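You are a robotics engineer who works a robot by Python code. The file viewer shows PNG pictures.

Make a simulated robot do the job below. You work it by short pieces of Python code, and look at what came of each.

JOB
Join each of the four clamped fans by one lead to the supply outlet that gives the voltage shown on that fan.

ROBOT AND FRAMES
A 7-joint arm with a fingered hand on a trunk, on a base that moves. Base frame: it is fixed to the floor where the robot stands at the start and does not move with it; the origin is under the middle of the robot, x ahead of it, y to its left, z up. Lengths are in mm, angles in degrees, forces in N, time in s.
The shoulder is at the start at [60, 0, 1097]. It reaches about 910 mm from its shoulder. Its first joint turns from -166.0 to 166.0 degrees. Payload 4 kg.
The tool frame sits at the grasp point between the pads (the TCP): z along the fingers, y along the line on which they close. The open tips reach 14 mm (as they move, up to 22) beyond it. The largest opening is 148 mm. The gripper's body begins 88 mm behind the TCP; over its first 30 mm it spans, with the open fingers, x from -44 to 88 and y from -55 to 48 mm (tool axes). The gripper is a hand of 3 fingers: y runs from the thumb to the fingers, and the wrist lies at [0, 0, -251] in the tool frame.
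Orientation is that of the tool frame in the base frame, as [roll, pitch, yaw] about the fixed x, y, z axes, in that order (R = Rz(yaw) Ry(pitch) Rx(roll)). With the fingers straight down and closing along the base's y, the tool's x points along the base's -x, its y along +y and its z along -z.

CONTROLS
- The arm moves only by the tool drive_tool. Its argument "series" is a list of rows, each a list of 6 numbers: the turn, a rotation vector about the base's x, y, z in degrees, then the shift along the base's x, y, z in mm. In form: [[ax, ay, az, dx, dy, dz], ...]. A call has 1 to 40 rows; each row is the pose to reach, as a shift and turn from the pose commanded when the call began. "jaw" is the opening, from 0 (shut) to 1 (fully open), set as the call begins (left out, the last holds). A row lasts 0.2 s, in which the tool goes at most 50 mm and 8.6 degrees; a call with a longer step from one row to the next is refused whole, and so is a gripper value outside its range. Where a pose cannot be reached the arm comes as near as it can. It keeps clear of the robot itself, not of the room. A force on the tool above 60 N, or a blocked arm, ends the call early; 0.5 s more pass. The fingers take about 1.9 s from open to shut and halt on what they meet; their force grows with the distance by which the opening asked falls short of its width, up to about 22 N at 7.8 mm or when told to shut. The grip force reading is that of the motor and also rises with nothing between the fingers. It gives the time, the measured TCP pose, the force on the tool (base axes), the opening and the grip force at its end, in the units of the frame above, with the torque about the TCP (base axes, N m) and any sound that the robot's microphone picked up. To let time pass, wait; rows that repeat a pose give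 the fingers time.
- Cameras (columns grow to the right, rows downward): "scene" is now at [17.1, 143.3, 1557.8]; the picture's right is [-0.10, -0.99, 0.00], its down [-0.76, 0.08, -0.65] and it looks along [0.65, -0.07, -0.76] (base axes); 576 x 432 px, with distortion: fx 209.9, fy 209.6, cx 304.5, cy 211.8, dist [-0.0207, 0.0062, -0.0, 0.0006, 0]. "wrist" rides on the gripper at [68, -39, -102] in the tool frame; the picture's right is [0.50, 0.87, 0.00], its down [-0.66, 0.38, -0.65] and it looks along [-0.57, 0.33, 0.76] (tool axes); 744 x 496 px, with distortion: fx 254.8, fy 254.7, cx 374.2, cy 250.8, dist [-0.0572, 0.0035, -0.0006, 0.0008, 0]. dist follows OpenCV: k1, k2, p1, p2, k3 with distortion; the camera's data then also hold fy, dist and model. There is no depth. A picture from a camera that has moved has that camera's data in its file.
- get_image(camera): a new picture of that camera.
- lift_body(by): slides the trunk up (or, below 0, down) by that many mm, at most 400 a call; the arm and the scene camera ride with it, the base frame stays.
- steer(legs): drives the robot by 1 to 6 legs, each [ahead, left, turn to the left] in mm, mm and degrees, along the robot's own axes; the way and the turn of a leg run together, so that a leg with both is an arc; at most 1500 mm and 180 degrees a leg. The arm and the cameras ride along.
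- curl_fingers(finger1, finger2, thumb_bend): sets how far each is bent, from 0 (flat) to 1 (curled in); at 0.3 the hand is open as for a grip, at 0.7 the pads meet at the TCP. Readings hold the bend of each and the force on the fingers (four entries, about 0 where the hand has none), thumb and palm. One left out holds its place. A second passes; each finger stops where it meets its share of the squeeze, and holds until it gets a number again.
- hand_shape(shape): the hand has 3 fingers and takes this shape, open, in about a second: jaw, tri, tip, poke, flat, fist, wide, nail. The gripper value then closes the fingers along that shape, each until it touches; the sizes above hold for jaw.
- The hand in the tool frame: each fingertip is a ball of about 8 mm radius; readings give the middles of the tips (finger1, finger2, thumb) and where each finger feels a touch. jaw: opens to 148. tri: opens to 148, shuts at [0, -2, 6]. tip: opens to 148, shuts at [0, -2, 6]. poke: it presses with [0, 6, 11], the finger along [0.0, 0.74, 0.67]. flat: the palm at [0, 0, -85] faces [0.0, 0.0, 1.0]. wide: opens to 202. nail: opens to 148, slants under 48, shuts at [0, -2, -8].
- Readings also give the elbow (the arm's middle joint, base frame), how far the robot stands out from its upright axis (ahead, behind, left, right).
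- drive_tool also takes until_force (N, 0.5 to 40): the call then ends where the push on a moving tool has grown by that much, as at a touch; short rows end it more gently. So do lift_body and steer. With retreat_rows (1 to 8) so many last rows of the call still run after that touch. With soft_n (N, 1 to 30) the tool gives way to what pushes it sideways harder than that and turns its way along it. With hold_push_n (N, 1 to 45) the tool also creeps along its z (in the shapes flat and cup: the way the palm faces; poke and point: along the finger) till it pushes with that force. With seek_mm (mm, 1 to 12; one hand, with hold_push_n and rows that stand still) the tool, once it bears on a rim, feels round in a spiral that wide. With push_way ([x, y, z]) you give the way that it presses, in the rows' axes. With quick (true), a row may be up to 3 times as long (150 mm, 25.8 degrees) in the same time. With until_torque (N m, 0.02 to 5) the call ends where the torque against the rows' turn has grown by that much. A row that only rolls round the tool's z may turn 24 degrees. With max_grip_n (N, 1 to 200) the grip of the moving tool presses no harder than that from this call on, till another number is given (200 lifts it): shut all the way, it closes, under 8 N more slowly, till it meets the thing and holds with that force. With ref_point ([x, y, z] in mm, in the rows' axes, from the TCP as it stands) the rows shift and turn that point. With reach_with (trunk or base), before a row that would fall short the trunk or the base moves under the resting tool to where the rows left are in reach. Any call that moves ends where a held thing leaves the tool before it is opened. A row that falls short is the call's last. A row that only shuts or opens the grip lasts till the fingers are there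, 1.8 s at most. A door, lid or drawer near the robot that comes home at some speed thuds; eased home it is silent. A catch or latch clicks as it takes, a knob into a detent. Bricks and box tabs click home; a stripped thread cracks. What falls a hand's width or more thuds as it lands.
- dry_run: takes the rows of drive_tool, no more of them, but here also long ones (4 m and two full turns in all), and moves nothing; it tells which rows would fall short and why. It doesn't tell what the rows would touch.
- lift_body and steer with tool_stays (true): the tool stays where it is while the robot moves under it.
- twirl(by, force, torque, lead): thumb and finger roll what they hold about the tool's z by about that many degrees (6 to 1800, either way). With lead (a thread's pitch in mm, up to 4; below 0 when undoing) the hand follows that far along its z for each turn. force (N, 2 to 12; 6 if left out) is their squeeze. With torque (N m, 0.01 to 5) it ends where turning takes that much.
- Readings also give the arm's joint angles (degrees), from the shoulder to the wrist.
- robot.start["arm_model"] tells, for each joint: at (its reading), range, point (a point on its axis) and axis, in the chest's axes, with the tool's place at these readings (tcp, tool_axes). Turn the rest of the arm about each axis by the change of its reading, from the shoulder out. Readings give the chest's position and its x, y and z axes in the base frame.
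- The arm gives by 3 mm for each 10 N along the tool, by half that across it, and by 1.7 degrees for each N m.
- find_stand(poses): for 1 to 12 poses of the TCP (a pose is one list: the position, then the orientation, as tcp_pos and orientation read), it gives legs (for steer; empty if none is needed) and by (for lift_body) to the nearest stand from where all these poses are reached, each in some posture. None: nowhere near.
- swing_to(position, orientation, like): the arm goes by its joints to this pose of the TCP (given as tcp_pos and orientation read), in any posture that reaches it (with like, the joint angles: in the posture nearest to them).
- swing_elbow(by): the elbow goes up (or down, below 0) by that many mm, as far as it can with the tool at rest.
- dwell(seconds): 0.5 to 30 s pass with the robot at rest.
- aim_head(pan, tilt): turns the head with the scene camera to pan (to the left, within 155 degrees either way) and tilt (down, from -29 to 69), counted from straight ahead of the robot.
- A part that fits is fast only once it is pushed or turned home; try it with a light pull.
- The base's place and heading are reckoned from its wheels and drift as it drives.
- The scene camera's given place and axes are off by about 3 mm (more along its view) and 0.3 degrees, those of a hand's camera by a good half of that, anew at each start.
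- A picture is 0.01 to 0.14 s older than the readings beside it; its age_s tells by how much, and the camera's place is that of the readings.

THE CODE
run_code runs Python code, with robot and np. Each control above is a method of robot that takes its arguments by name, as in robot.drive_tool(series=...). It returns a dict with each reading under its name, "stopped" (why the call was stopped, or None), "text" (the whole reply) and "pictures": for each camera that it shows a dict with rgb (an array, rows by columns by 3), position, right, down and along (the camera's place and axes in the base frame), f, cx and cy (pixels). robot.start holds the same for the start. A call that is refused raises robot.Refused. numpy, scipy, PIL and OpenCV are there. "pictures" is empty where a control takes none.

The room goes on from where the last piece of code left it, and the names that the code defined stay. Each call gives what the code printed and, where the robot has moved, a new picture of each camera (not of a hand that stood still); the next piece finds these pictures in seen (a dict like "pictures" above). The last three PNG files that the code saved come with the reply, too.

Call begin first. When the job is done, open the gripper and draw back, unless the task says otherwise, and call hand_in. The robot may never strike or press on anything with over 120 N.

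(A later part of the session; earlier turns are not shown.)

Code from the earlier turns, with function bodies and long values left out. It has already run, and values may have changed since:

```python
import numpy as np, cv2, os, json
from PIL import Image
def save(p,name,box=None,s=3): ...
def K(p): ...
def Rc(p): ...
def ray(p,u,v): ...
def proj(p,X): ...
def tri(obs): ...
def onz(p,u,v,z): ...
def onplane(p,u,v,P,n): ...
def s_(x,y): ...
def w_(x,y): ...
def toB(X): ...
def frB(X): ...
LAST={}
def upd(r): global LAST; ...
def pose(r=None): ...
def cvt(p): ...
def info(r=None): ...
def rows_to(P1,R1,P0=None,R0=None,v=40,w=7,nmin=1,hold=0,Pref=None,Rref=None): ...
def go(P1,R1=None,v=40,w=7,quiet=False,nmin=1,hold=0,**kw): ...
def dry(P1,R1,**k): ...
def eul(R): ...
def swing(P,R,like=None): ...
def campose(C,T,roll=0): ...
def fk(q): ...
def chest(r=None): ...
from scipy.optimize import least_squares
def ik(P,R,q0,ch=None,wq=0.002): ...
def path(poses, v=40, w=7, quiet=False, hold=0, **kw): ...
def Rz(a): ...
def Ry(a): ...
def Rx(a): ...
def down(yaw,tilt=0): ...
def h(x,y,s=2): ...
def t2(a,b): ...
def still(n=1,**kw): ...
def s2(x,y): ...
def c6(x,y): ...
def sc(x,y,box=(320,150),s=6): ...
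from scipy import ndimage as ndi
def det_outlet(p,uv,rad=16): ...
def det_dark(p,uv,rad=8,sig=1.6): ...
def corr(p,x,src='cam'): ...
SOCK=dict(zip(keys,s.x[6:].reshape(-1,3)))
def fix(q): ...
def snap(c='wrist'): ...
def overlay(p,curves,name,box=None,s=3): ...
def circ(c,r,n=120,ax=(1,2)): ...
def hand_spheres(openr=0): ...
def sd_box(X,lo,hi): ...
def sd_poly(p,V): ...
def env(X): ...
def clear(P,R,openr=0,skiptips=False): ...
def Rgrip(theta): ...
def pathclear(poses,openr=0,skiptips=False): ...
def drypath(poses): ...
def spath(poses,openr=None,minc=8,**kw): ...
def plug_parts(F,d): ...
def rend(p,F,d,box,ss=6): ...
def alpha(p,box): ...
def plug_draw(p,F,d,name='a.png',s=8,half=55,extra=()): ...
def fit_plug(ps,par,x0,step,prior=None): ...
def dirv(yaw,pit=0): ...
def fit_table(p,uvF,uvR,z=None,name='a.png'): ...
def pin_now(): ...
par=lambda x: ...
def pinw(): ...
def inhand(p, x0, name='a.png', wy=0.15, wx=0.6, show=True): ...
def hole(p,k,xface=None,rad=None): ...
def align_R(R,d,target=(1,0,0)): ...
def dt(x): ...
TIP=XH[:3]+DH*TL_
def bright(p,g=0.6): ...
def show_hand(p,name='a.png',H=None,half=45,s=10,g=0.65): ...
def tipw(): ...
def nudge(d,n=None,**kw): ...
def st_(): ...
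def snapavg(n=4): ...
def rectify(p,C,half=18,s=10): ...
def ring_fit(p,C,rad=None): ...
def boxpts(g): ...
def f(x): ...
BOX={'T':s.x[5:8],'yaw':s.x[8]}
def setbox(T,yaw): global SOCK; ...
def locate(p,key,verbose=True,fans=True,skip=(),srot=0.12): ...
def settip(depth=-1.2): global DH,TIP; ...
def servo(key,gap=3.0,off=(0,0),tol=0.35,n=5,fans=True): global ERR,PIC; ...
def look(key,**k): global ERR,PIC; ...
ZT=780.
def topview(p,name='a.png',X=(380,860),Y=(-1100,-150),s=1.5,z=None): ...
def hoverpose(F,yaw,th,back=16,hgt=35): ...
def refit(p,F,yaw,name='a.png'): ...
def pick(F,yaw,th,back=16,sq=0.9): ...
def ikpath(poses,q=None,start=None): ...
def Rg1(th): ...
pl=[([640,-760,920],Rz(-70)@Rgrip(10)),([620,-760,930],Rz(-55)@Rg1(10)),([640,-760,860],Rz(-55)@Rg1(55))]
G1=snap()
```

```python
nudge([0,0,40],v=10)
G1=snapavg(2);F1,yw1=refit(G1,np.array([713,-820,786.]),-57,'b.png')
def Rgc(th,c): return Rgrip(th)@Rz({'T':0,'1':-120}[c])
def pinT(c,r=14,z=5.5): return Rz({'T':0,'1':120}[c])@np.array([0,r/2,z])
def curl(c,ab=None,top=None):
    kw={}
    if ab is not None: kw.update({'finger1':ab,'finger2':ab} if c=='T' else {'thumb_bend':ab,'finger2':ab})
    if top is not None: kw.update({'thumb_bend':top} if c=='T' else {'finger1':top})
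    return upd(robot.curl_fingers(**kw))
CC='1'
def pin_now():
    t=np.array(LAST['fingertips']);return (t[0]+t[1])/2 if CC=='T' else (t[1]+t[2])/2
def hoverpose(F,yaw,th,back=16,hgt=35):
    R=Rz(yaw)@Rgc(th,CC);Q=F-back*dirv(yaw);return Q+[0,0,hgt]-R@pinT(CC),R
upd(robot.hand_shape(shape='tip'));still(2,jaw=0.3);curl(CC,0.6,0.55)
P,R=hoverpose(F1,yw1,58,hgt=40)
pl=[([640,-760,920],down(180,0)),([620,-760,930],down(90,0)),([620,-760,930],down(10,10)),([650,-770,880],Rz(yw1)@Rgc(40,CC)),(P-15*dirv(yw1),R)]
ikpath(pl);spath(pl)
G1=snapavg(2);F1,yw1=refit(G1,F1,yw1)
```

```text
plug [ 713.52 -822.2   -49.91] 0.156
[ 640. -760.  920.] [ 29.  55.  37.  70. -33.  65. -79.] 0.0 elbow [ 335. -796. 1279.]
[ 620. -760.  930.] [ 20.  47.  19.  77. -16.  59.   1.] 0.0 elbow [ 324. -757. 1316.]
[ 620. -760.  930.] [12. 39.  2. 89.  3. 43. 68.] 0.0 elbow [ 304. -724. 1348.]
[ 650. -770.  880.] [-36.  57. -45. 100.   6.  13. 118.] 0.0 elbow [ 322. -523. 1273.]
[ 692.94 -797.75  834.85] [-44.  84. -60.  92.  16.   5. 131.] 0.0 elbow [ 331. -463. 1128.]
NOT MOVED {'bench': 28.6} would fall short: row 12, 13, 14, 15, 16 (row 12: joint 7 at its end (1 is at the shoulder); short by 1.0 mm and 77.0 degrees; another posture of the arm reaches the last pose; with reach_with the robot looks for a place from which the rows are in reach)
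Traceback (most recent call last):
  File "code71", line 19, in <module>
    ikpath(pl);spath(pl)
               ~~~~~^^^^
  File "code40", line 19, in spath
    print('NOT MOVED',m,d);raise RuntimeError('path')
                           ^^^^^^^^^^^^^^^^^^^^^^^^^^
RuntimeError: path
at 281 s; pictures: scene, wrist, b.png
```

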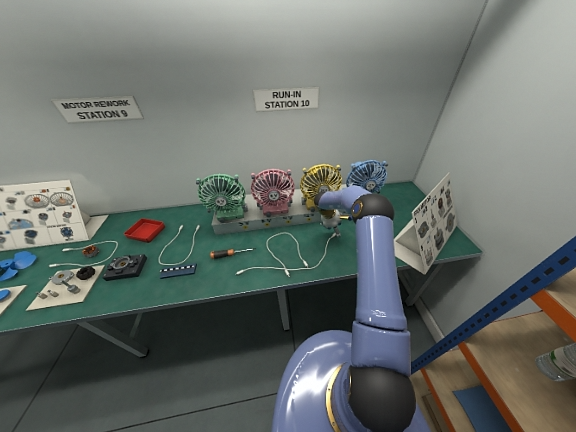

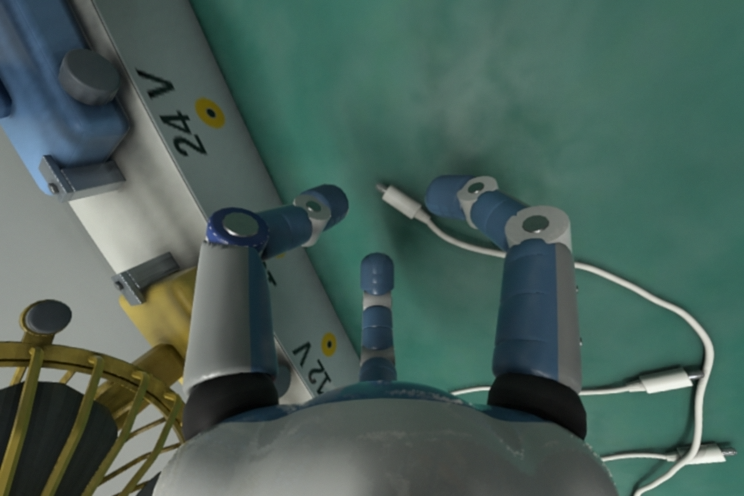

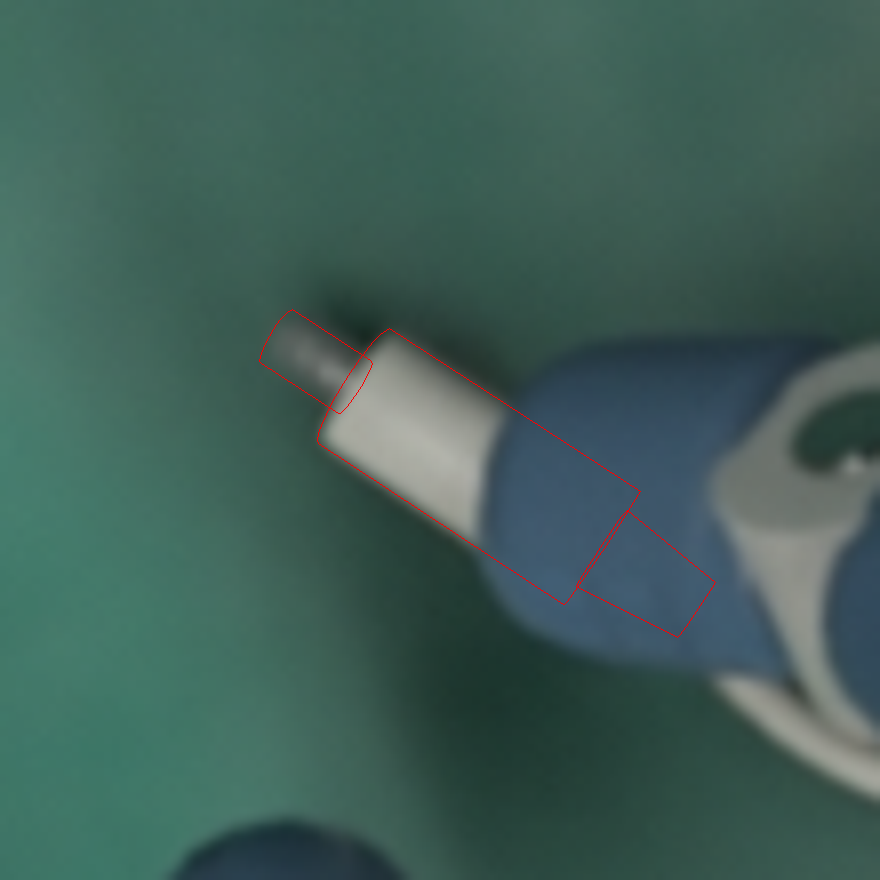

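```python
spath(pl[:2]);ikpath(pl[2:]);spath(pl[2:])
G1=snapavg(2);F1,yw1=refit(G1,F1,yw1)
```

```text
clear {'bench': 51.8}
t 285.3 stop None P [ 622.62 -756.75  930.  ] x [ 0.  1. -0.] y [ 1. -0.  0.] z [ 0. -0. -1.]
  F [0.52 0.21 0.5 ] T [0.01 0.02 0.03] w 39.2 gf 0.0 ff [0.0, 0.1, 0.1, 0.1, 0.1, 0.1] tips [[31.6, 17.6, 6.0], [-24.2, 13.8, 6.6], [0.9, -27.1, 6.3]]
  q [19.7, 46.8, 18.3, 76.3, -15.6, 59.2, 1.4] elbow [ 324.8  -755.07 1311.1 ] base [   9.27 -676.15] 0.2 chest z 1108.4 []
[ 620. -760.  930.] [12. 39.  2. 89.  3. 43. 67.] 0.0 elbow [ 303. -722. 1347.]
[ 650. -770.  880.] [-36.  57. -46. 100.   7.  13. 117.] 0.0 elbow [ 322. -523. 1273.]
[ 692.94 -797.75  834.85] [-44.  84. -60.  92.  16.   5. 131.] 0.0 elbow [ 331. -463. 1128.]
clear {'bench': 28.6}
t 290.3 stop None P [ 692.17 -799.14  835.1 ] x [ 0.68 -0.02  0.73] y [-0.49 -0.76  0.42] z [ 0.55 -0.64 -0.53]
  F [-0.13 -0.05 -0.4 ] T [-0.02 -0.01 -0.02] w 39.2 gf 0.1 ff [0.1, 0.0, 0.0, 0.1, 0.1, 0.1] tips [[31.6, 17.6, 6.0], [-24.2, 13.8, 6.6], [0.2, -25.9, 6.2]]
  q [-43.8, 83.1, -59.2, 92.9, 10.0, 3.6, 135.8] elbow [ 331.6  -464.87 1130.3 ] base [   9.27 -676.15] 0.2 chest z 1109.5 []
plug [ 712.7  -804.95  -34.16] 0.283
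at 290 s; pictures: scene, wrist, a.png
```

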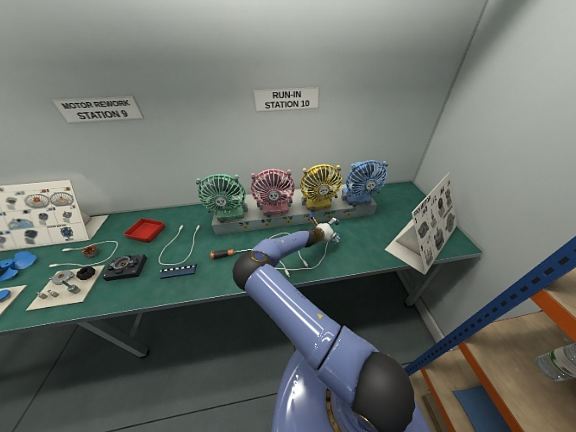

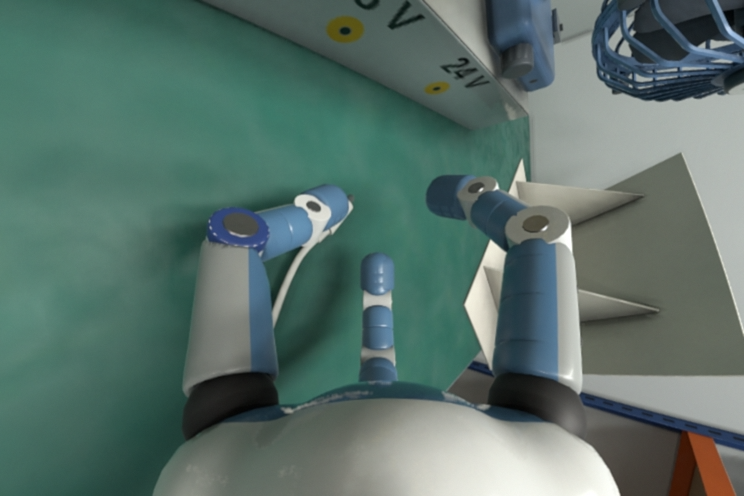

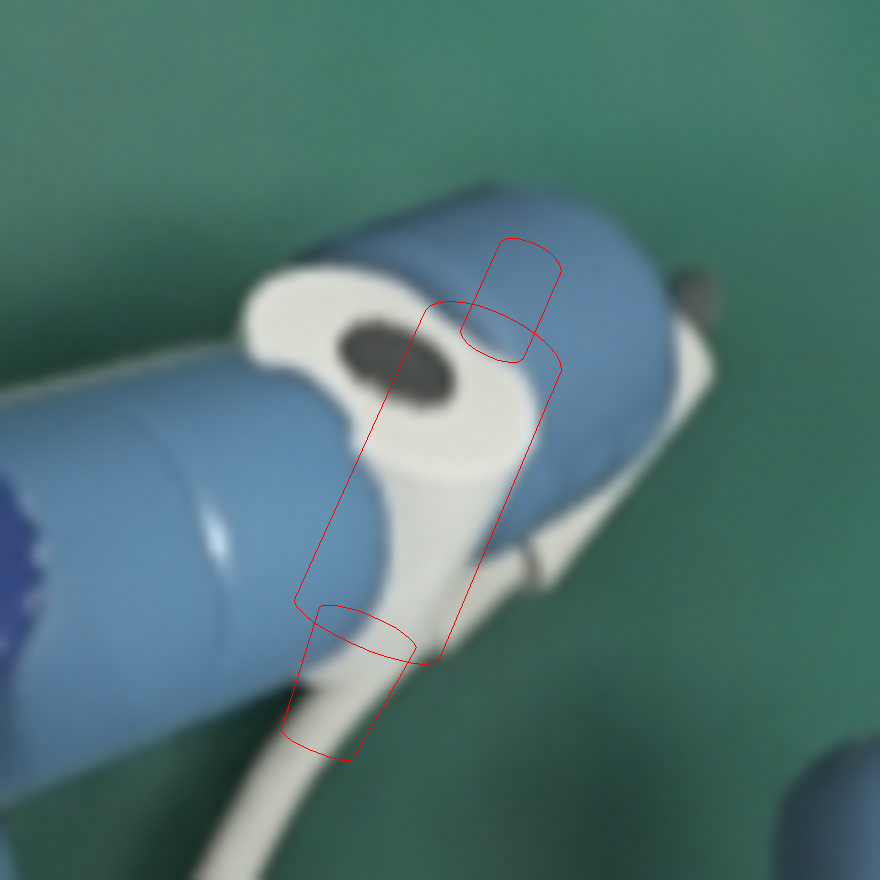

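```python
F1,yw1=np.array([713.5,-822.2,786]),-50.
P,R=hoverpose(F1,yw1,58,hgt=20);go(P,R,v=10)
G1=snapavg(2);F1,yw1=refit(G1,F1,yw1)
```

```text
t 291.3 stop None P [ 702.14 -809.91  814.3 ] x [ 0.68 -0.03  0.73] y [-0.49 -0.76  0.42] z [ 0.55 -0.65 -0.53]
  F [-0.96 -0.46 -0.3 ] T [0.01 0.02 0.02] w 39.2 gf 0.1 ff [0.1, 0.0, 0.0, 0.1, 0.0, 0.1] tips [[31.6, 17.6, 6.0], [-24.2, 13.8, 6.6], [0.2, -25.9, 6.2]]
  q [-41.3, 86.9, -59.1, 88.2, 11.4, 4.6, 136.6] elbow [ 340.19 -478.64 1107.7 ] base [   9.27 -676.15] 0.2 chest z 1109.5 []
plug [ 712.49 -823.33  -51.07] 0.157
at 291 s; pictures: scene, wrist, a.png
```

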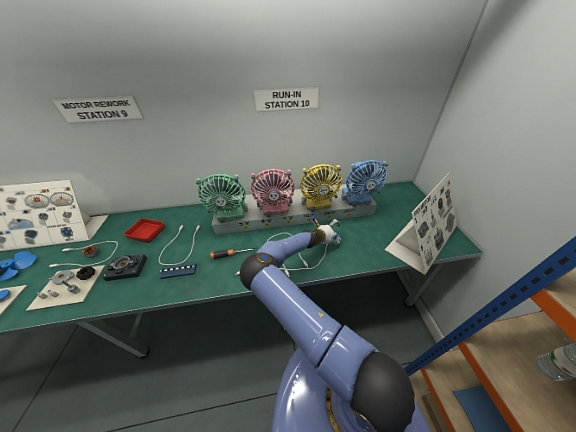

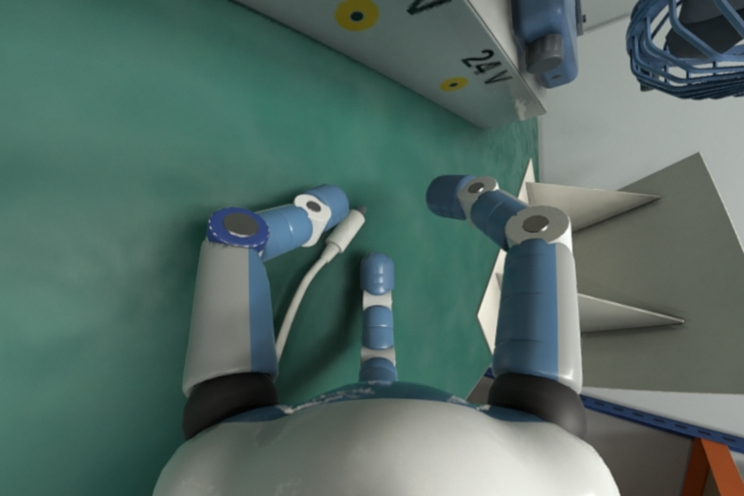

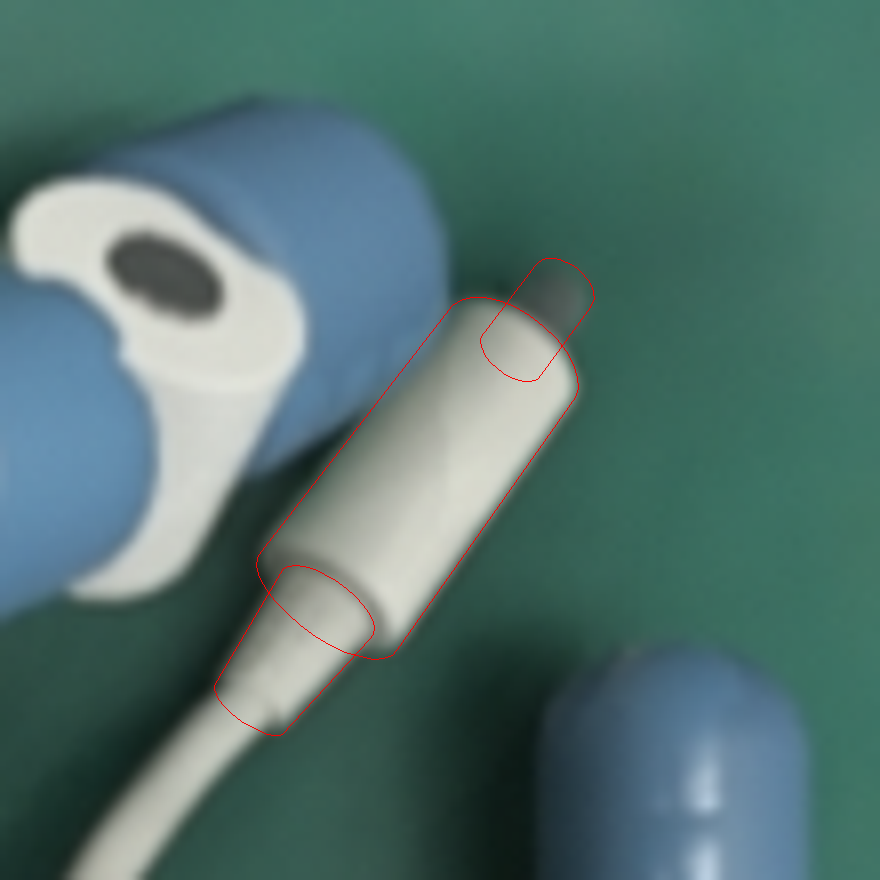

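```python
def GR(): return Rz({'T':0,'1':120}[CC])
def pick(F,yaw,th,back=16,sq=0.85,lift=22):
    R=Rz(yaw)@Rgc(th,CC);Q=F-back*dirv(yaw);Pg=Q-R@pinT(CC,12,5)
    curl(CC,0.63)
    go(np.r_[Pg[:2],ZT+9+8-(R@pinT(CC,21,6))[2]],R,v=8,quiet=True)
    P,_=pose();go(np.r_[Pg[:2],P[2]-14],R,v=1,until_force=2.0,quiet=True);print('touch',pinw())
    curl(CC,0.662)
    nudge([0,0,-6],n=8,until_force=3.5);print('touch',pinw(),toB(LAST['wrist_force']),LAST['fingertips'])
    curl(CC,sq);upd(robot.dwell(seconds=.5));info()
    nudge([0,0,lift],v=5);info()
def dt(x):
    a,b=np.radians(x[3:5]);return GR()@np.array([np.sin(b),-np.sin(a)*np.cos(b),np.cos(a)*np.cos(b)])
def inhand(p,x0,name='a.png',wy=0.15,wx=0.6,show=True):
    par=lambda x:(p['tcp']+p['R']@x[:3],p['R']@dt(x));pin=pin_now();lat=GR()[:,0]
    def prior(x):
        d=dt(x);q=x[:3]+d*((pin-x[:3])@d);return np.array([((q-pin*0.6)@lat)*wx*3,x[4]*wy])
    x,e=fit_plug([p],par,x0,[.3,.3,.3,1,1],prior)
    d=dt(x);s_=(x[:3]-pin)@d;q=x[:3]-d*s_
    if show: print('inhand',x,'rms',round(e,3),'front ahead of pinch',round(s_,1),'axis-pinch (grip axes)',(q-pin)@GR(),'world d',p['R']@d)
    plug_draw(p,*par(x),name);return x,d
pick(F1,yw1,60,back=18)
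G2=snapavg(2);XH,DH=inhand(G2,[*(pin_now()+GR()@[0,2,1]+dt([0,0,0,30,0])*18),30,0])
```

```text
t 295.7 stop stopped in row 12: the force on the tool changed by as much as was asked; the commanded pose now lies on the row's line, as far along as the tool got P [ 699.28 -810.    801.  ] x [ 0.66 -0.03  0.75] y [-0.52 -0.74  0.43] z [ 0.54 -0.68 -0.5 ]
  F [-0.72  0.09  3.2 ] T [ 0.   -0.02  0.03] w 34.9 gf 1.6 ff [0.0, 0.3, 0.1, 0.1, 2.5, 0.0] tips [[31.6, 17.6, 6.0], [-17.7, 11.0, 6.0], [-0.2, -20.3, 5.7]]
  q [-43.0, 91.8, -61.4, 86.7, 14.0, 6.4, 139.6] elbow [ 333.82 -467.56 1080.8 ] base [   9.27 -676.15] 0.2 chest z 1109.5 [('touch', [None, None, [-4.7, -23.0, 15.3]])]
touch [ 698.94 -810.31  789.35]
touch [ 701.06 -809.93  788.14] [-0.63 -1.47  4.4 ] [[31.6, 17.6, 6.0], [-13.7, 6.8, 6.1], [0.0, -15.9, 5.7]]
t 300.6 stop None P [ 699.39 -810.48  797.3 ] x [ 0.66 -0.02  0.75] y [-0.52 -0.74  0.43] z [ 0.54 -0.67 -0.5 ]
  F [ 0.01 -0.22  0.5 ] T [ 0.02 -0.01  0.  ] w 26.1 gf 8.5 ff [0.1, 8.6, 0.0, 0.0, 8.8, 0.0] tips [[31.6, 17.6, 6.0], [-11.5, 9.2, 6.3], [0.3, -8.2, 5.5]]
  q [-42.9, 92.2, -61.4, 86.3, 14.3, 6.5, 139.7] elbow [ 331.21 -467.31 1076.1 ] base [   9.27 -676.15] 0.2 chest z 1110.0 [('touch', [None, [-10.7, 4.0, 6.6], [-4.5, -5.1, 6.3]])]
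t 301.8 stop None P [ 699.9  -808.52  818.1 ] x [ 0.66 -0.02  0.75] y [-0.52 -0.74  0.43] z [ 0.54 -0.67 -0.5 ]
  F [-0.29  0.34  0.  ] T [ 0.03  0.04 -0.01] w 26.1 gf 8.9 ff [0.0, 8.5, 0.1, 0.1, 8.7, 0.0] tips [[31.6, 17.6, 6.0], [-11.5, 9.2, 6.3], [0.3, -8.2, 5.5]]
  q [-43.1, 88.9, -61.4, 88.2, 13.5, 6.4, 137.7] elbow [ 335.56 -468.08 1101.9 ] base [   9.27 -676.15] 0.2 chest z 1110.0 [('touch', [None, [-10.1, 3.9, 7.0], [-4.7, -4.8, 6.7]])]
inhand [ 16.51 -11.5  -15.03   4.36  16.39] rms 0.71 front ahead of pinch -25.1 axis-pinch (grip axes) [-14.37 -14.98   3.09] world d [ 0.32 -0.85 -0.42]
at 302 s; pictures: scene, wrist, a.png
```

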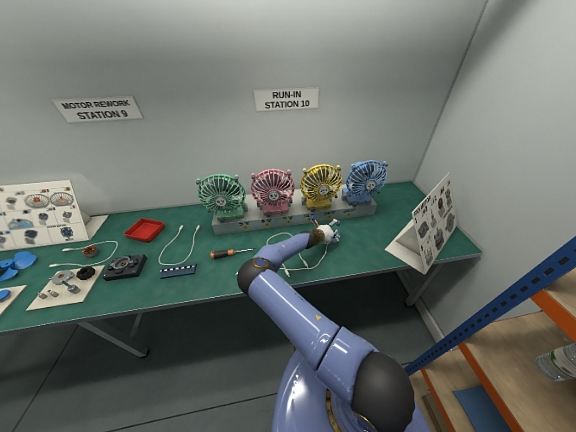

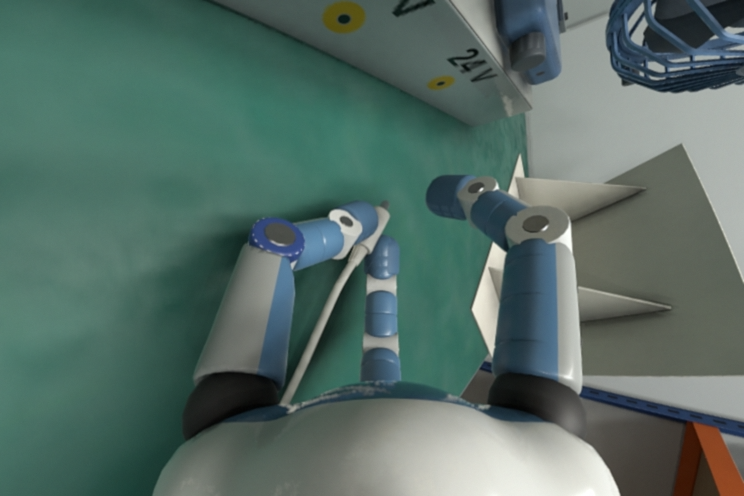

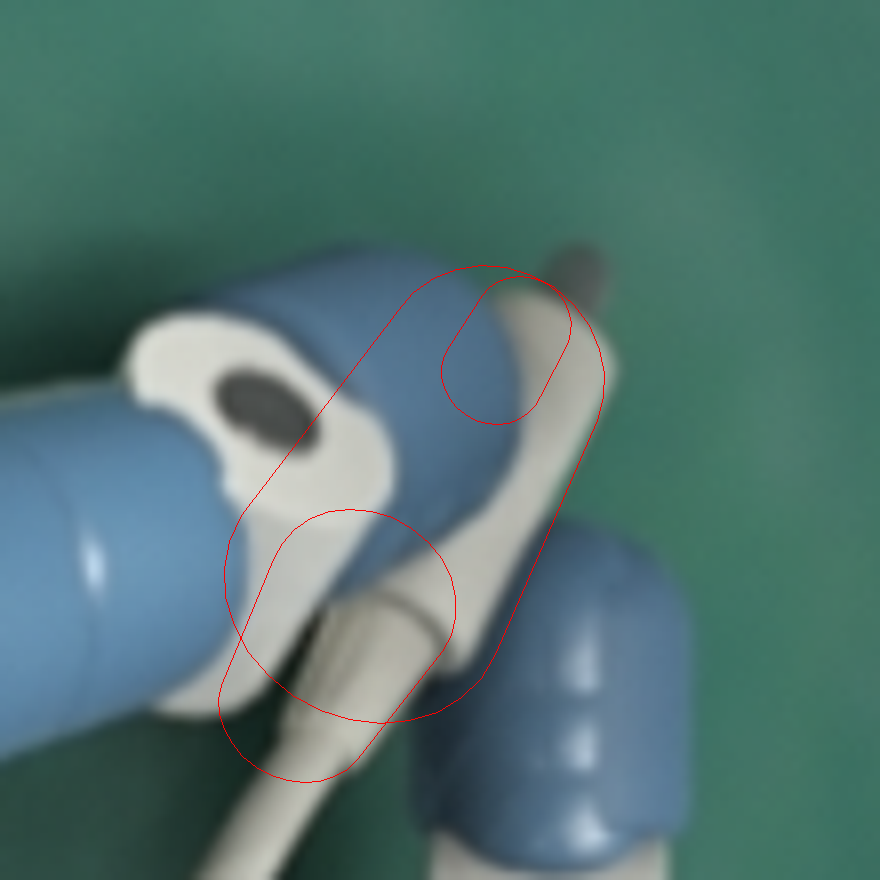

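```python
def jointmask(p,tips=None):
    tips=np.array(tips if tips is not None else LAST['fingertips']);m=np.zeros(p['rgb'].shape[:2],np.uint8)
    for t,az in zip(tips,(30,150,270)):
        e=np.array([np.cos(np.radians(az)),np.sin(np.radians(az)),0]);n=np.cross([0,0,1],e);r=t@e
        c=e*np.interp(r,[0,16,46,99],[20,32,57,86])+[0,0,np.interp(r,[0,16,46,99],[-15,-12.8,-15.6,-27])]+n*(t@n)*.8
        a=np.linspace(0,2*np.pi,24);ring=np.outer(np.cos(a),e)*8.3+np.outer(np.sin(a),[0,0,1])*8.3
        X=np.vstack([c+ring+n*10,c+ring-n*10])@p['R'].T+p['tcp']
        cv2.fillConvexPoly(m,cv2.convexHull(np.round(proj(p,X)).astype(np.int32)),1)
    p['mask']=ndi.binary_dilation(m>0,iterations=1);return p
_snap=snap
def snap(c='wrist'):
    p=_snap(c)
    return jointmask(p) if c=='wrist' else p
jointmask(G2)
XH,DH=inhand(G2,[*(pin_now()+GR()@[0,2,1]+dt([0,0,0,30,0])*18),30,0])
im=G2['rgb'].copy();im[G2['mask']]//=2;Image.fromarray(im[150:330,280:520]).resize((960,720)).save('b.png')
```

```text
inhand [12.69 -8.41 -6.95 10.25 12.92] rms 0.692 front ahead of pinch -14.1 axis-pinch (grip axes) [-13.7  -13.84   0.69] world d [ 0.4  -0.85 -0.33]
at 302 s; pictures: a.png, b.png
```

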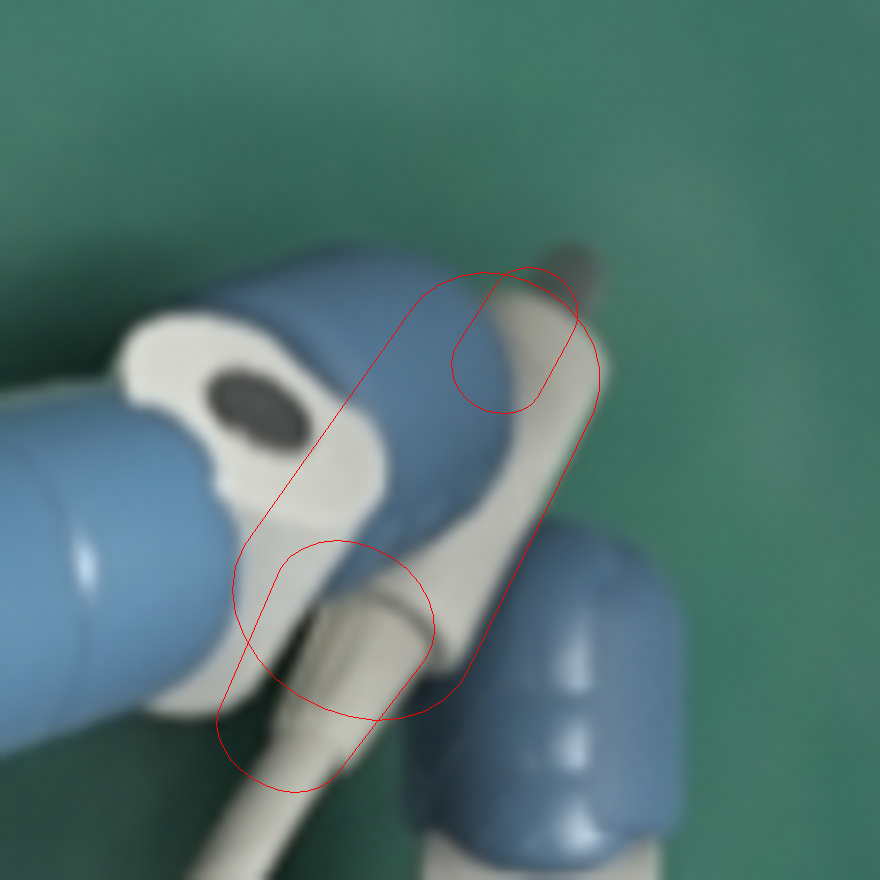

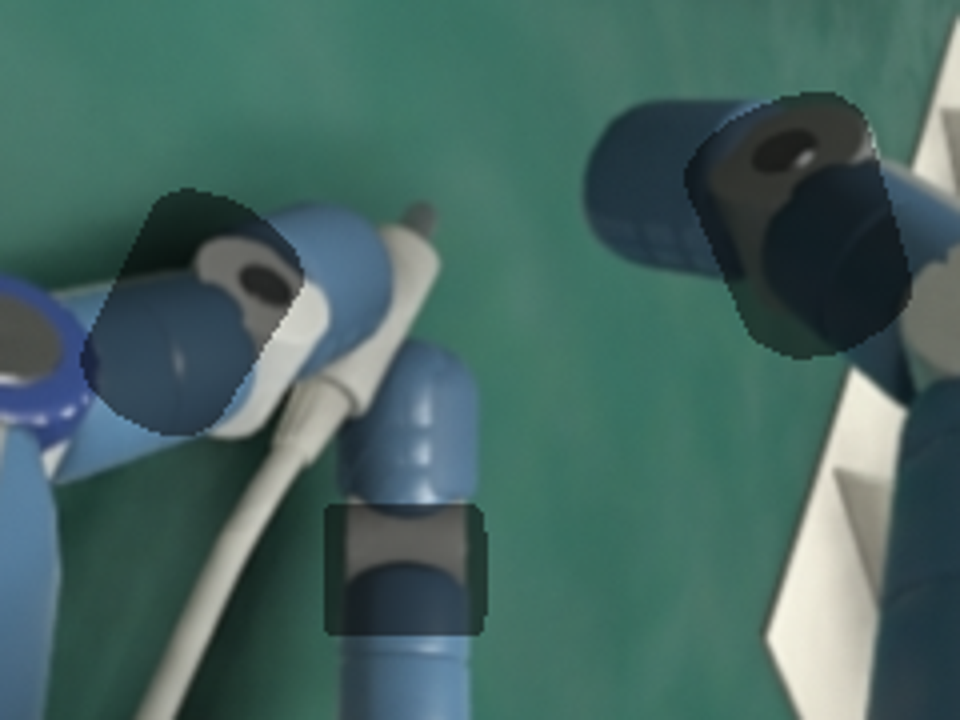

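```python
def jointmask(p,tips=None):
    tips=np.array(tips if tips is not None else LAST['fingertips']);m=np.zeros(p['rgb'].shape[:2],np.uint8)
    for t,az in zip(tips,(30,150,270)):
        e=np.array([np.cos(np.radians(az)),np.sin(np.radians(az)),0]);n=np.cross([0,0,1],e);r=t@e
        c=e*(np.interp(r,[0,16,46,99],[20,32,57,86])-(4.5 if az==270 else 1))+[0,0,np.interp(r,[0,16,46,99],[-15,-12.8,-15.6,-27])+(2.5 if az==270 else .5)]+n*(t@n)*.8
        a=np.linspace(0,2*np.pi,24);ring=np.outer(np.cos(a),e)*8.6+np.outer(np.sin(a),[0,0,1])*8.6
        X=np.vstack([c+ring+n*10,c+ring-n*10])@p['R'].T+p['tcp']
        cv2.fillConvexPoly(m,cv2.convexHull(np.round(proj(p,X)).astype(np.int32)),1)
    p['mask']=ndi.binary_dilation(m>0,iterations=1);return p
def inhand(p,x0,name='a.png',wy=0.15,wx=0.6,show=True,delta=3.5,wd=0.4):
    par=lambda x:(p['tcp']+p['R']@x[:3],p['R']@dt(x));pin=pin_now();lat=GR()[:,0]
    def prior(x):
        d=dt(x);q=x[:3]+d*((pin-x[:3])@d);dn=np.cross(d,lat)
        return np.array([((q-pin)@lat)*wx*2,x[4]*wy,((q-pin)@dn-delta)*wd])
    x,e=fit_plug([p],par,x0,[.3,.3,.3,1,1],prior)
    d=dt(x);s_=(x[:3]-pin)@d;q=x[:3]-d*s_
    if show: print('inhand',x,'rms',round(e,3),'front ahead of pinch',round(s_,1),'axis-pinch (grip axes)',(q-pin)@GR(),'world d',p['R']@d)
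    plug_draw(p,*par(x),name);return x,d
jointmask(G2)
XH,DH=inhand(G2,[*(pin_now()+GR()@[0,2,1]+dt([0,0,0,30,0])*18),30,0])
im=G2['rgb'].copy();im[G2['mask']]//=2;Image.fromarray(im[150:330,280:520]).resize((960,720)).save('b.png')
```

```text
inhand [  2.74   0.68  18.15  39.08 -10.36] rms 0.225 front ahead of pinch 14.6 axis-pinch (grip axes) [-1.39  1.75  1.09] world d [ 0.75 -0.64  0.15]
at 302 s; pictures: a.png, b.png
```

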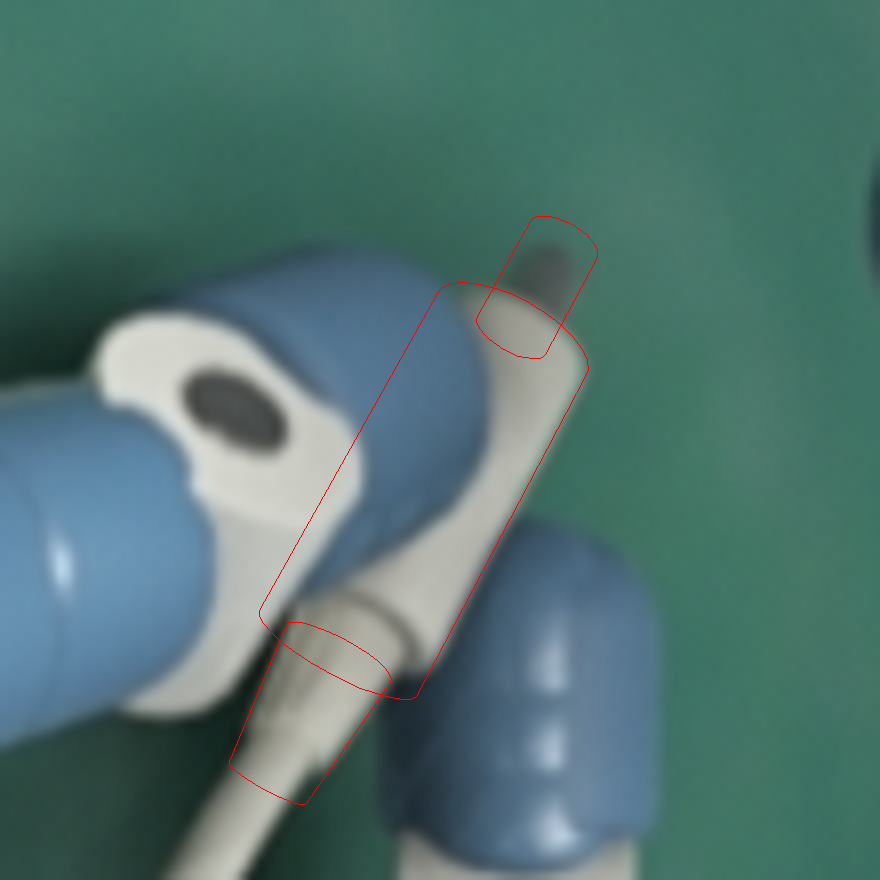

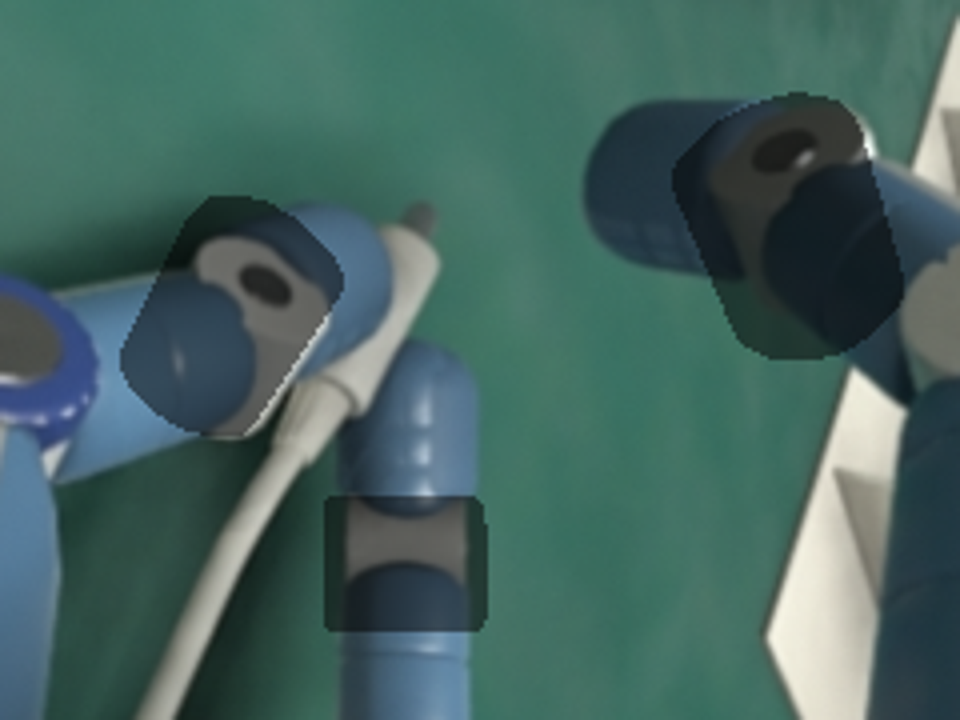

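```python
BOXH=(330,185,420,275)
def zoom(p,name='a.png',box=None,s=11,g=0.8,model=None,grid=True):
    box=box or BOXH
    im=np.array(Image.fromarray(bright(p,g)['rgb']).crop(box).resize(((box[2]-box[0])*s,(box[3]-box[1])*s),Image.LANCZOS))
    if model is not None:
        F=p['tcp']+p['R']@model[:3];d=p['R']@dt(model)
        for X in plug_parts(F,d):
            uv=(proj(p,X)-box[:2]+.5)*s-.5;cv2.polylines(im,[cv2.convexHull(np.round(uv).astype(np.int32))],True,(255,0,0),1)
            for h_ in(uv[:28],uv[28:]):
                for a in h_: cv2.circle(im,(int(a[0]),int(a[1])),1,(255,128,0),-1)
    if name: Image.fromarray(im).save(name)
    return im
zoom(G2);plug_draw(G1,F1,dirv(yw1),'b.png',s=12,half=36);
```

```text
at 302 s; pictures: a.png, b.png
```

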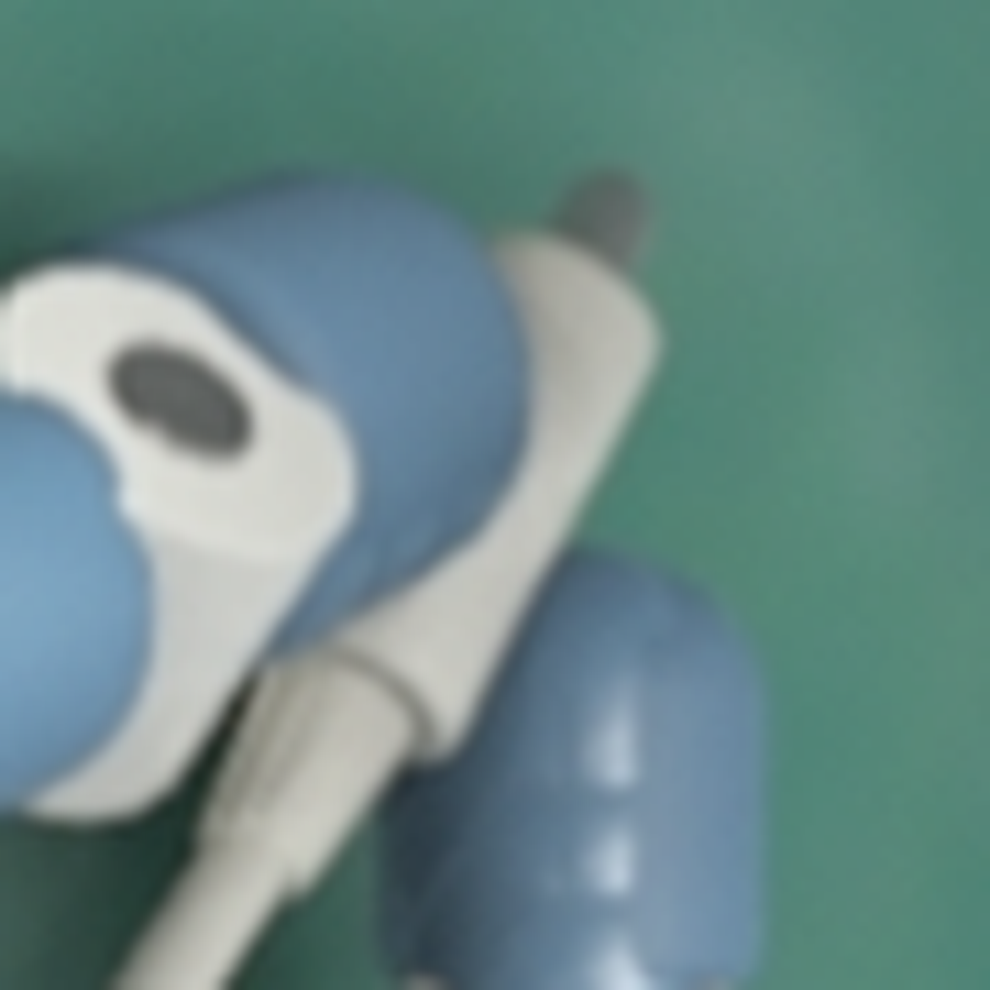

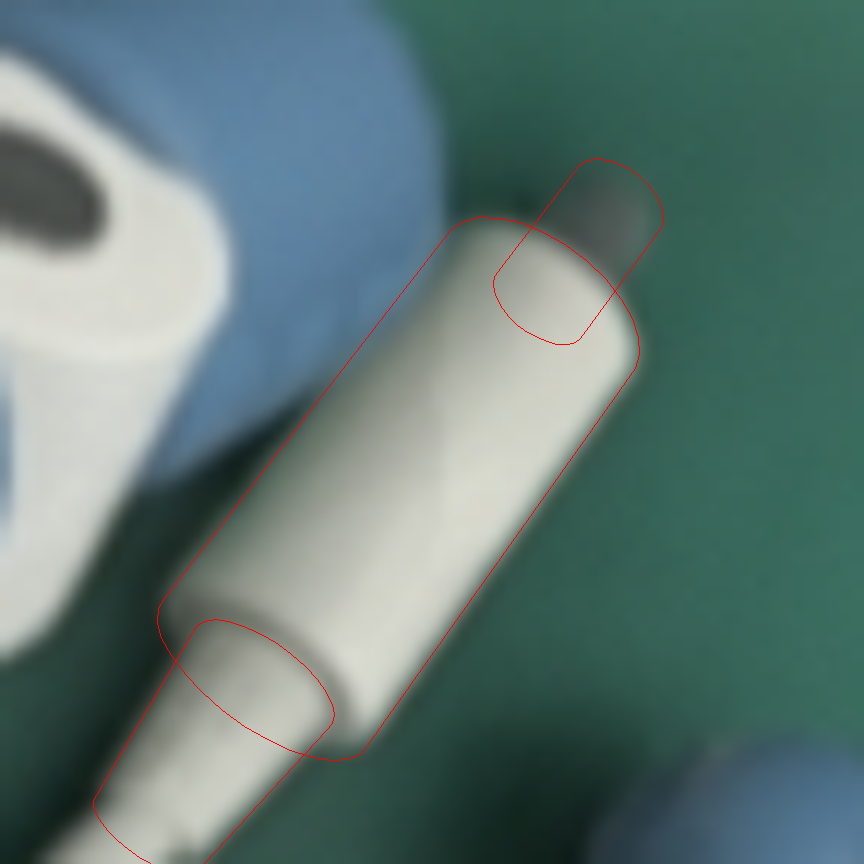

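```python
def manfit(p,feat,x0,box=None,s=11,delta=3.5,wd=0.5,wl=0.7,wy=0.08,axis0=None,name='a.png'):
    box=box or BOXH;pin=pin_now();lat=GR()[:,0]
    t=np.linspace(0,2*np.pi,361)
    def f(x):
        F=p['tcp']+p['R']@x[:3];d=p['R']@dt(x);v=F-p['position'];a=np.cross(d,v);a/=np.linalg.norm(a);b=np.cross(d,a)
        ring=lambda s_,r:F+d*s_+r*(np.outer(np.cos(t),a)+np.outer(np.sin(t),b))
        seg=lambda s0,r0,s1,r1:np.vstack([F+np.outer(np.linspace(s0,s1,300),d)+sg*np.outer(np.linspace(r0,r1,300),a) for sg in(1,-1)])
        C={'front':lambda:ring(0,5.9),'rear':lambda:ring(-26.3,5.9),'arc':lambda:ring(-26.3,4.7),'side':lambda:seg(3,5.9,-29,5.9),'rel':lambda:seg(-24,4.2,-39,2.7),'relend':lambda:ring(-36.3,2.9),'bar':lambda:seg(-2,2.55,8,2.55)}
        o=[]
        for k,pts in feat.items():
            uv=(np.array(pts,float).reshape(-1,2)+.5)/s-.5+box[:2]
            if k=='tip': o+=list(proj(p,F+d*6.2)-uv[0]);continue
            if k=='relc': o+=list(proj(p,F-d*36.3)-uv[0]);continue
            cu=proj(p,C[k]())
            for u in uv:
                i=np.argmin(np.linalg.norm(cu-u,axis=1));j=i+1 if (i+1)%300 and i+1<len(cu) else i-1
                e=cu[j]-cu[i];e/=np.linalg.norm(e);w=u-cu[i];o.append(abs(e[0]*w[1]-e[1]*w[0]))
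        dd=dt(x)
        if axis0 is None:
            q=x[:3]+dd*((pin-x[:3])@dd);pr=[((q-pin)@lat)*wl,x[4]*wy,((q-pin)@np.cross(dd,lat)-delta)*wd]
        else:
            q=x[:3]+dd*((axis0-x[:3])@dd);pr=list((q-axis0)*wl)
        return np.r_[np.array(o)/0.5,pr]
    r=least_squares(f,x0,diff_step=None,x_scale=[1,1,1,3,3]);x=r.x;d=dt(x);ref=pin if axis0 is None else axis0;s_=(x[:3]-ref)@d
    print('fit',x,'sd',np.sqrt(np.diag(np.linalg.pinv(r.jac.T@r.jac))),'rms',round(np.sqrt(np.mean(r.fun**2)),2),'ahead',round(s_,1),'axis-ref',(x[:3]-d*s_-ref)@GR(),'world d',p['R']@d)
    zoom(p,name,box,s,model=x);return x
XH=manfit(G2,{'tip':[(610,207)],'front':[(520,234),(570,241),(625,277),(660,330)],'side':[(632,420),(560,548),(465,730)],'arc':[(345,652),(395,682),(428,728)],'rel':[(250,702),(205,820),(380,790),(310,880)],'relc':[(250,862)]},[*(pin_now()+GR()@[0,2,1]+dt([0,0,0,30,0])*18),30,0])
```

```text
fit [-0.01  2.63 22.83 33.   -5.03] sd [0.49 0.39 0.97 0.99 0.8 ] rms 0.75 ahead 17.4 axis-ref [0.58 3.55 2.37] world d [ 0.69 -0.72  0.05]
at 302 s; pictures: a.png
```

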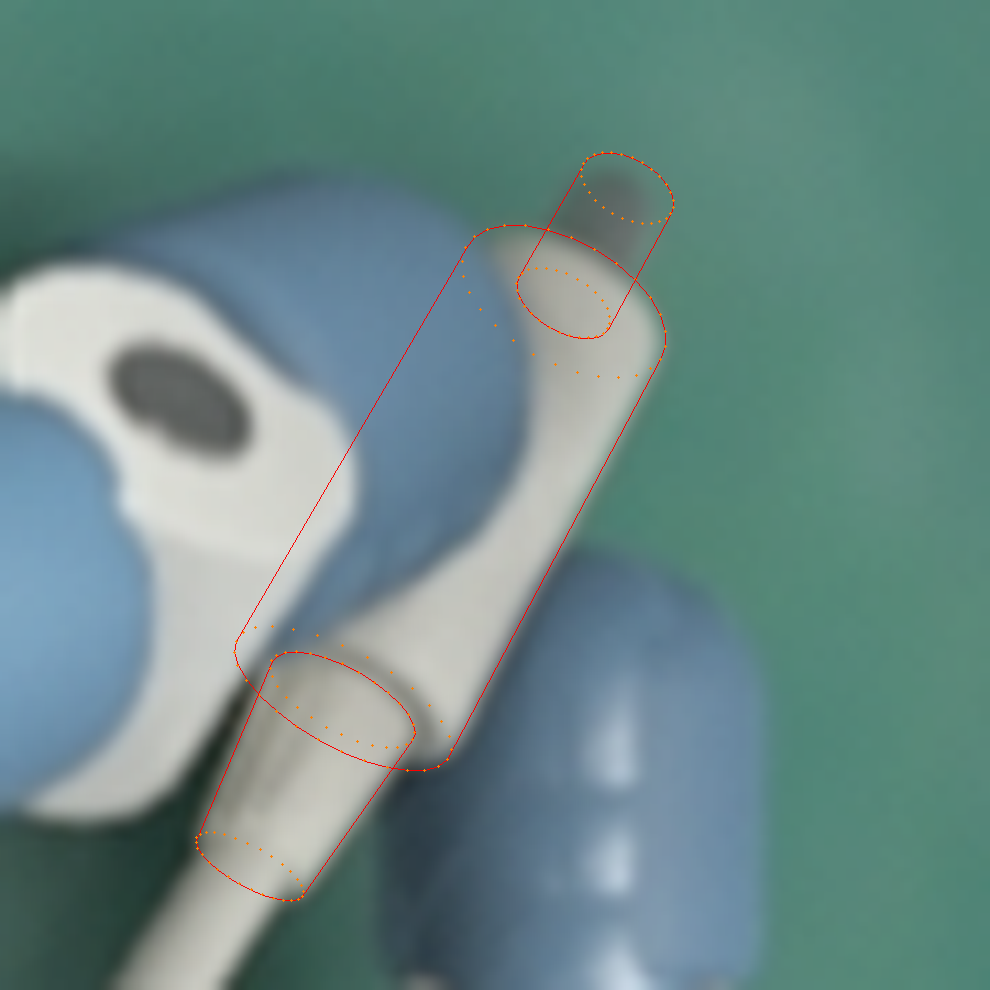

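```python
settip(0)
Ri=align_R(Rgc(57,CC),DH,dirv(BOX['yaw']));print(Ri[:,2])
curl(CC,None,0.63)
Pt=SOCK['12']-[1,0,0]-Ri@TIP
pl=[([720,-770,850],Rz(-25)@Ri),(Pt-[35,0,-10],Ri),(Pt-[9,0,0],Ri)]
ikpath(pl);spath(pl,openr=4,minc=3,v=20,w=5)
servo('12',4);zoom(PIC,model=XH,g=.55);
```

```text
[ 0.84 -0.08 -0.54]
[ 720. -770.  850.] [-40.  75. -54.  98.  -4. -17. 131.] 0.0 elbow [ 342. -486. 1175.]
[ 751.54 -698.45  830.83] [-35.  76. -50.  96. -17. -37. 126.] 0.0 elbow [ 355. -504. 1168.]
[ 777.54 -698.45  820.83] [-32.  78. -49.  89. -18. -33. 127.] 0.0 elbow [ 365. -518. 1154.]
clear {'bench': 21.4, 'box': 14.2, 'foot': 24.4, 'guard': 56.2}
t 305.8 stop None P [ 776.54 -697.92  823.  ] x [0.51 0.46 0.73] y [ 0.19 -0.89  0.42] z [ 0.84 -0.08 -0.54]
  F [ 0.39  0.92 -0.3 ] T [ 0.01  0.03 -0.02] w 12.1 gf 8.1 ff [0.0, 8.1, 0.0, 0.0, 7.8, 0.0] tips [[17.2, 10.8, 5.4], [-11.8, 8.1, 5.5], [0.3, -8.2, 5.5]]
  q [-30.5, 75.6, -45.9, 89.1, -16.9, -32.3, 121.7] elbow [ 367.13 -527.1  1164.3 ] base [   9.27 -676.15] 0.2 chest z 1107.4 [('touch', [None, [-9.2, 2.8, 7.0], [-4.7, -5.9, 6.0]])]
  tip-hole [-10.44   1.85   2.44]
  tip-hole [-3.98 -0.25 -0.07]
at 307 s; pictures: scene, wrist, a.png
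```

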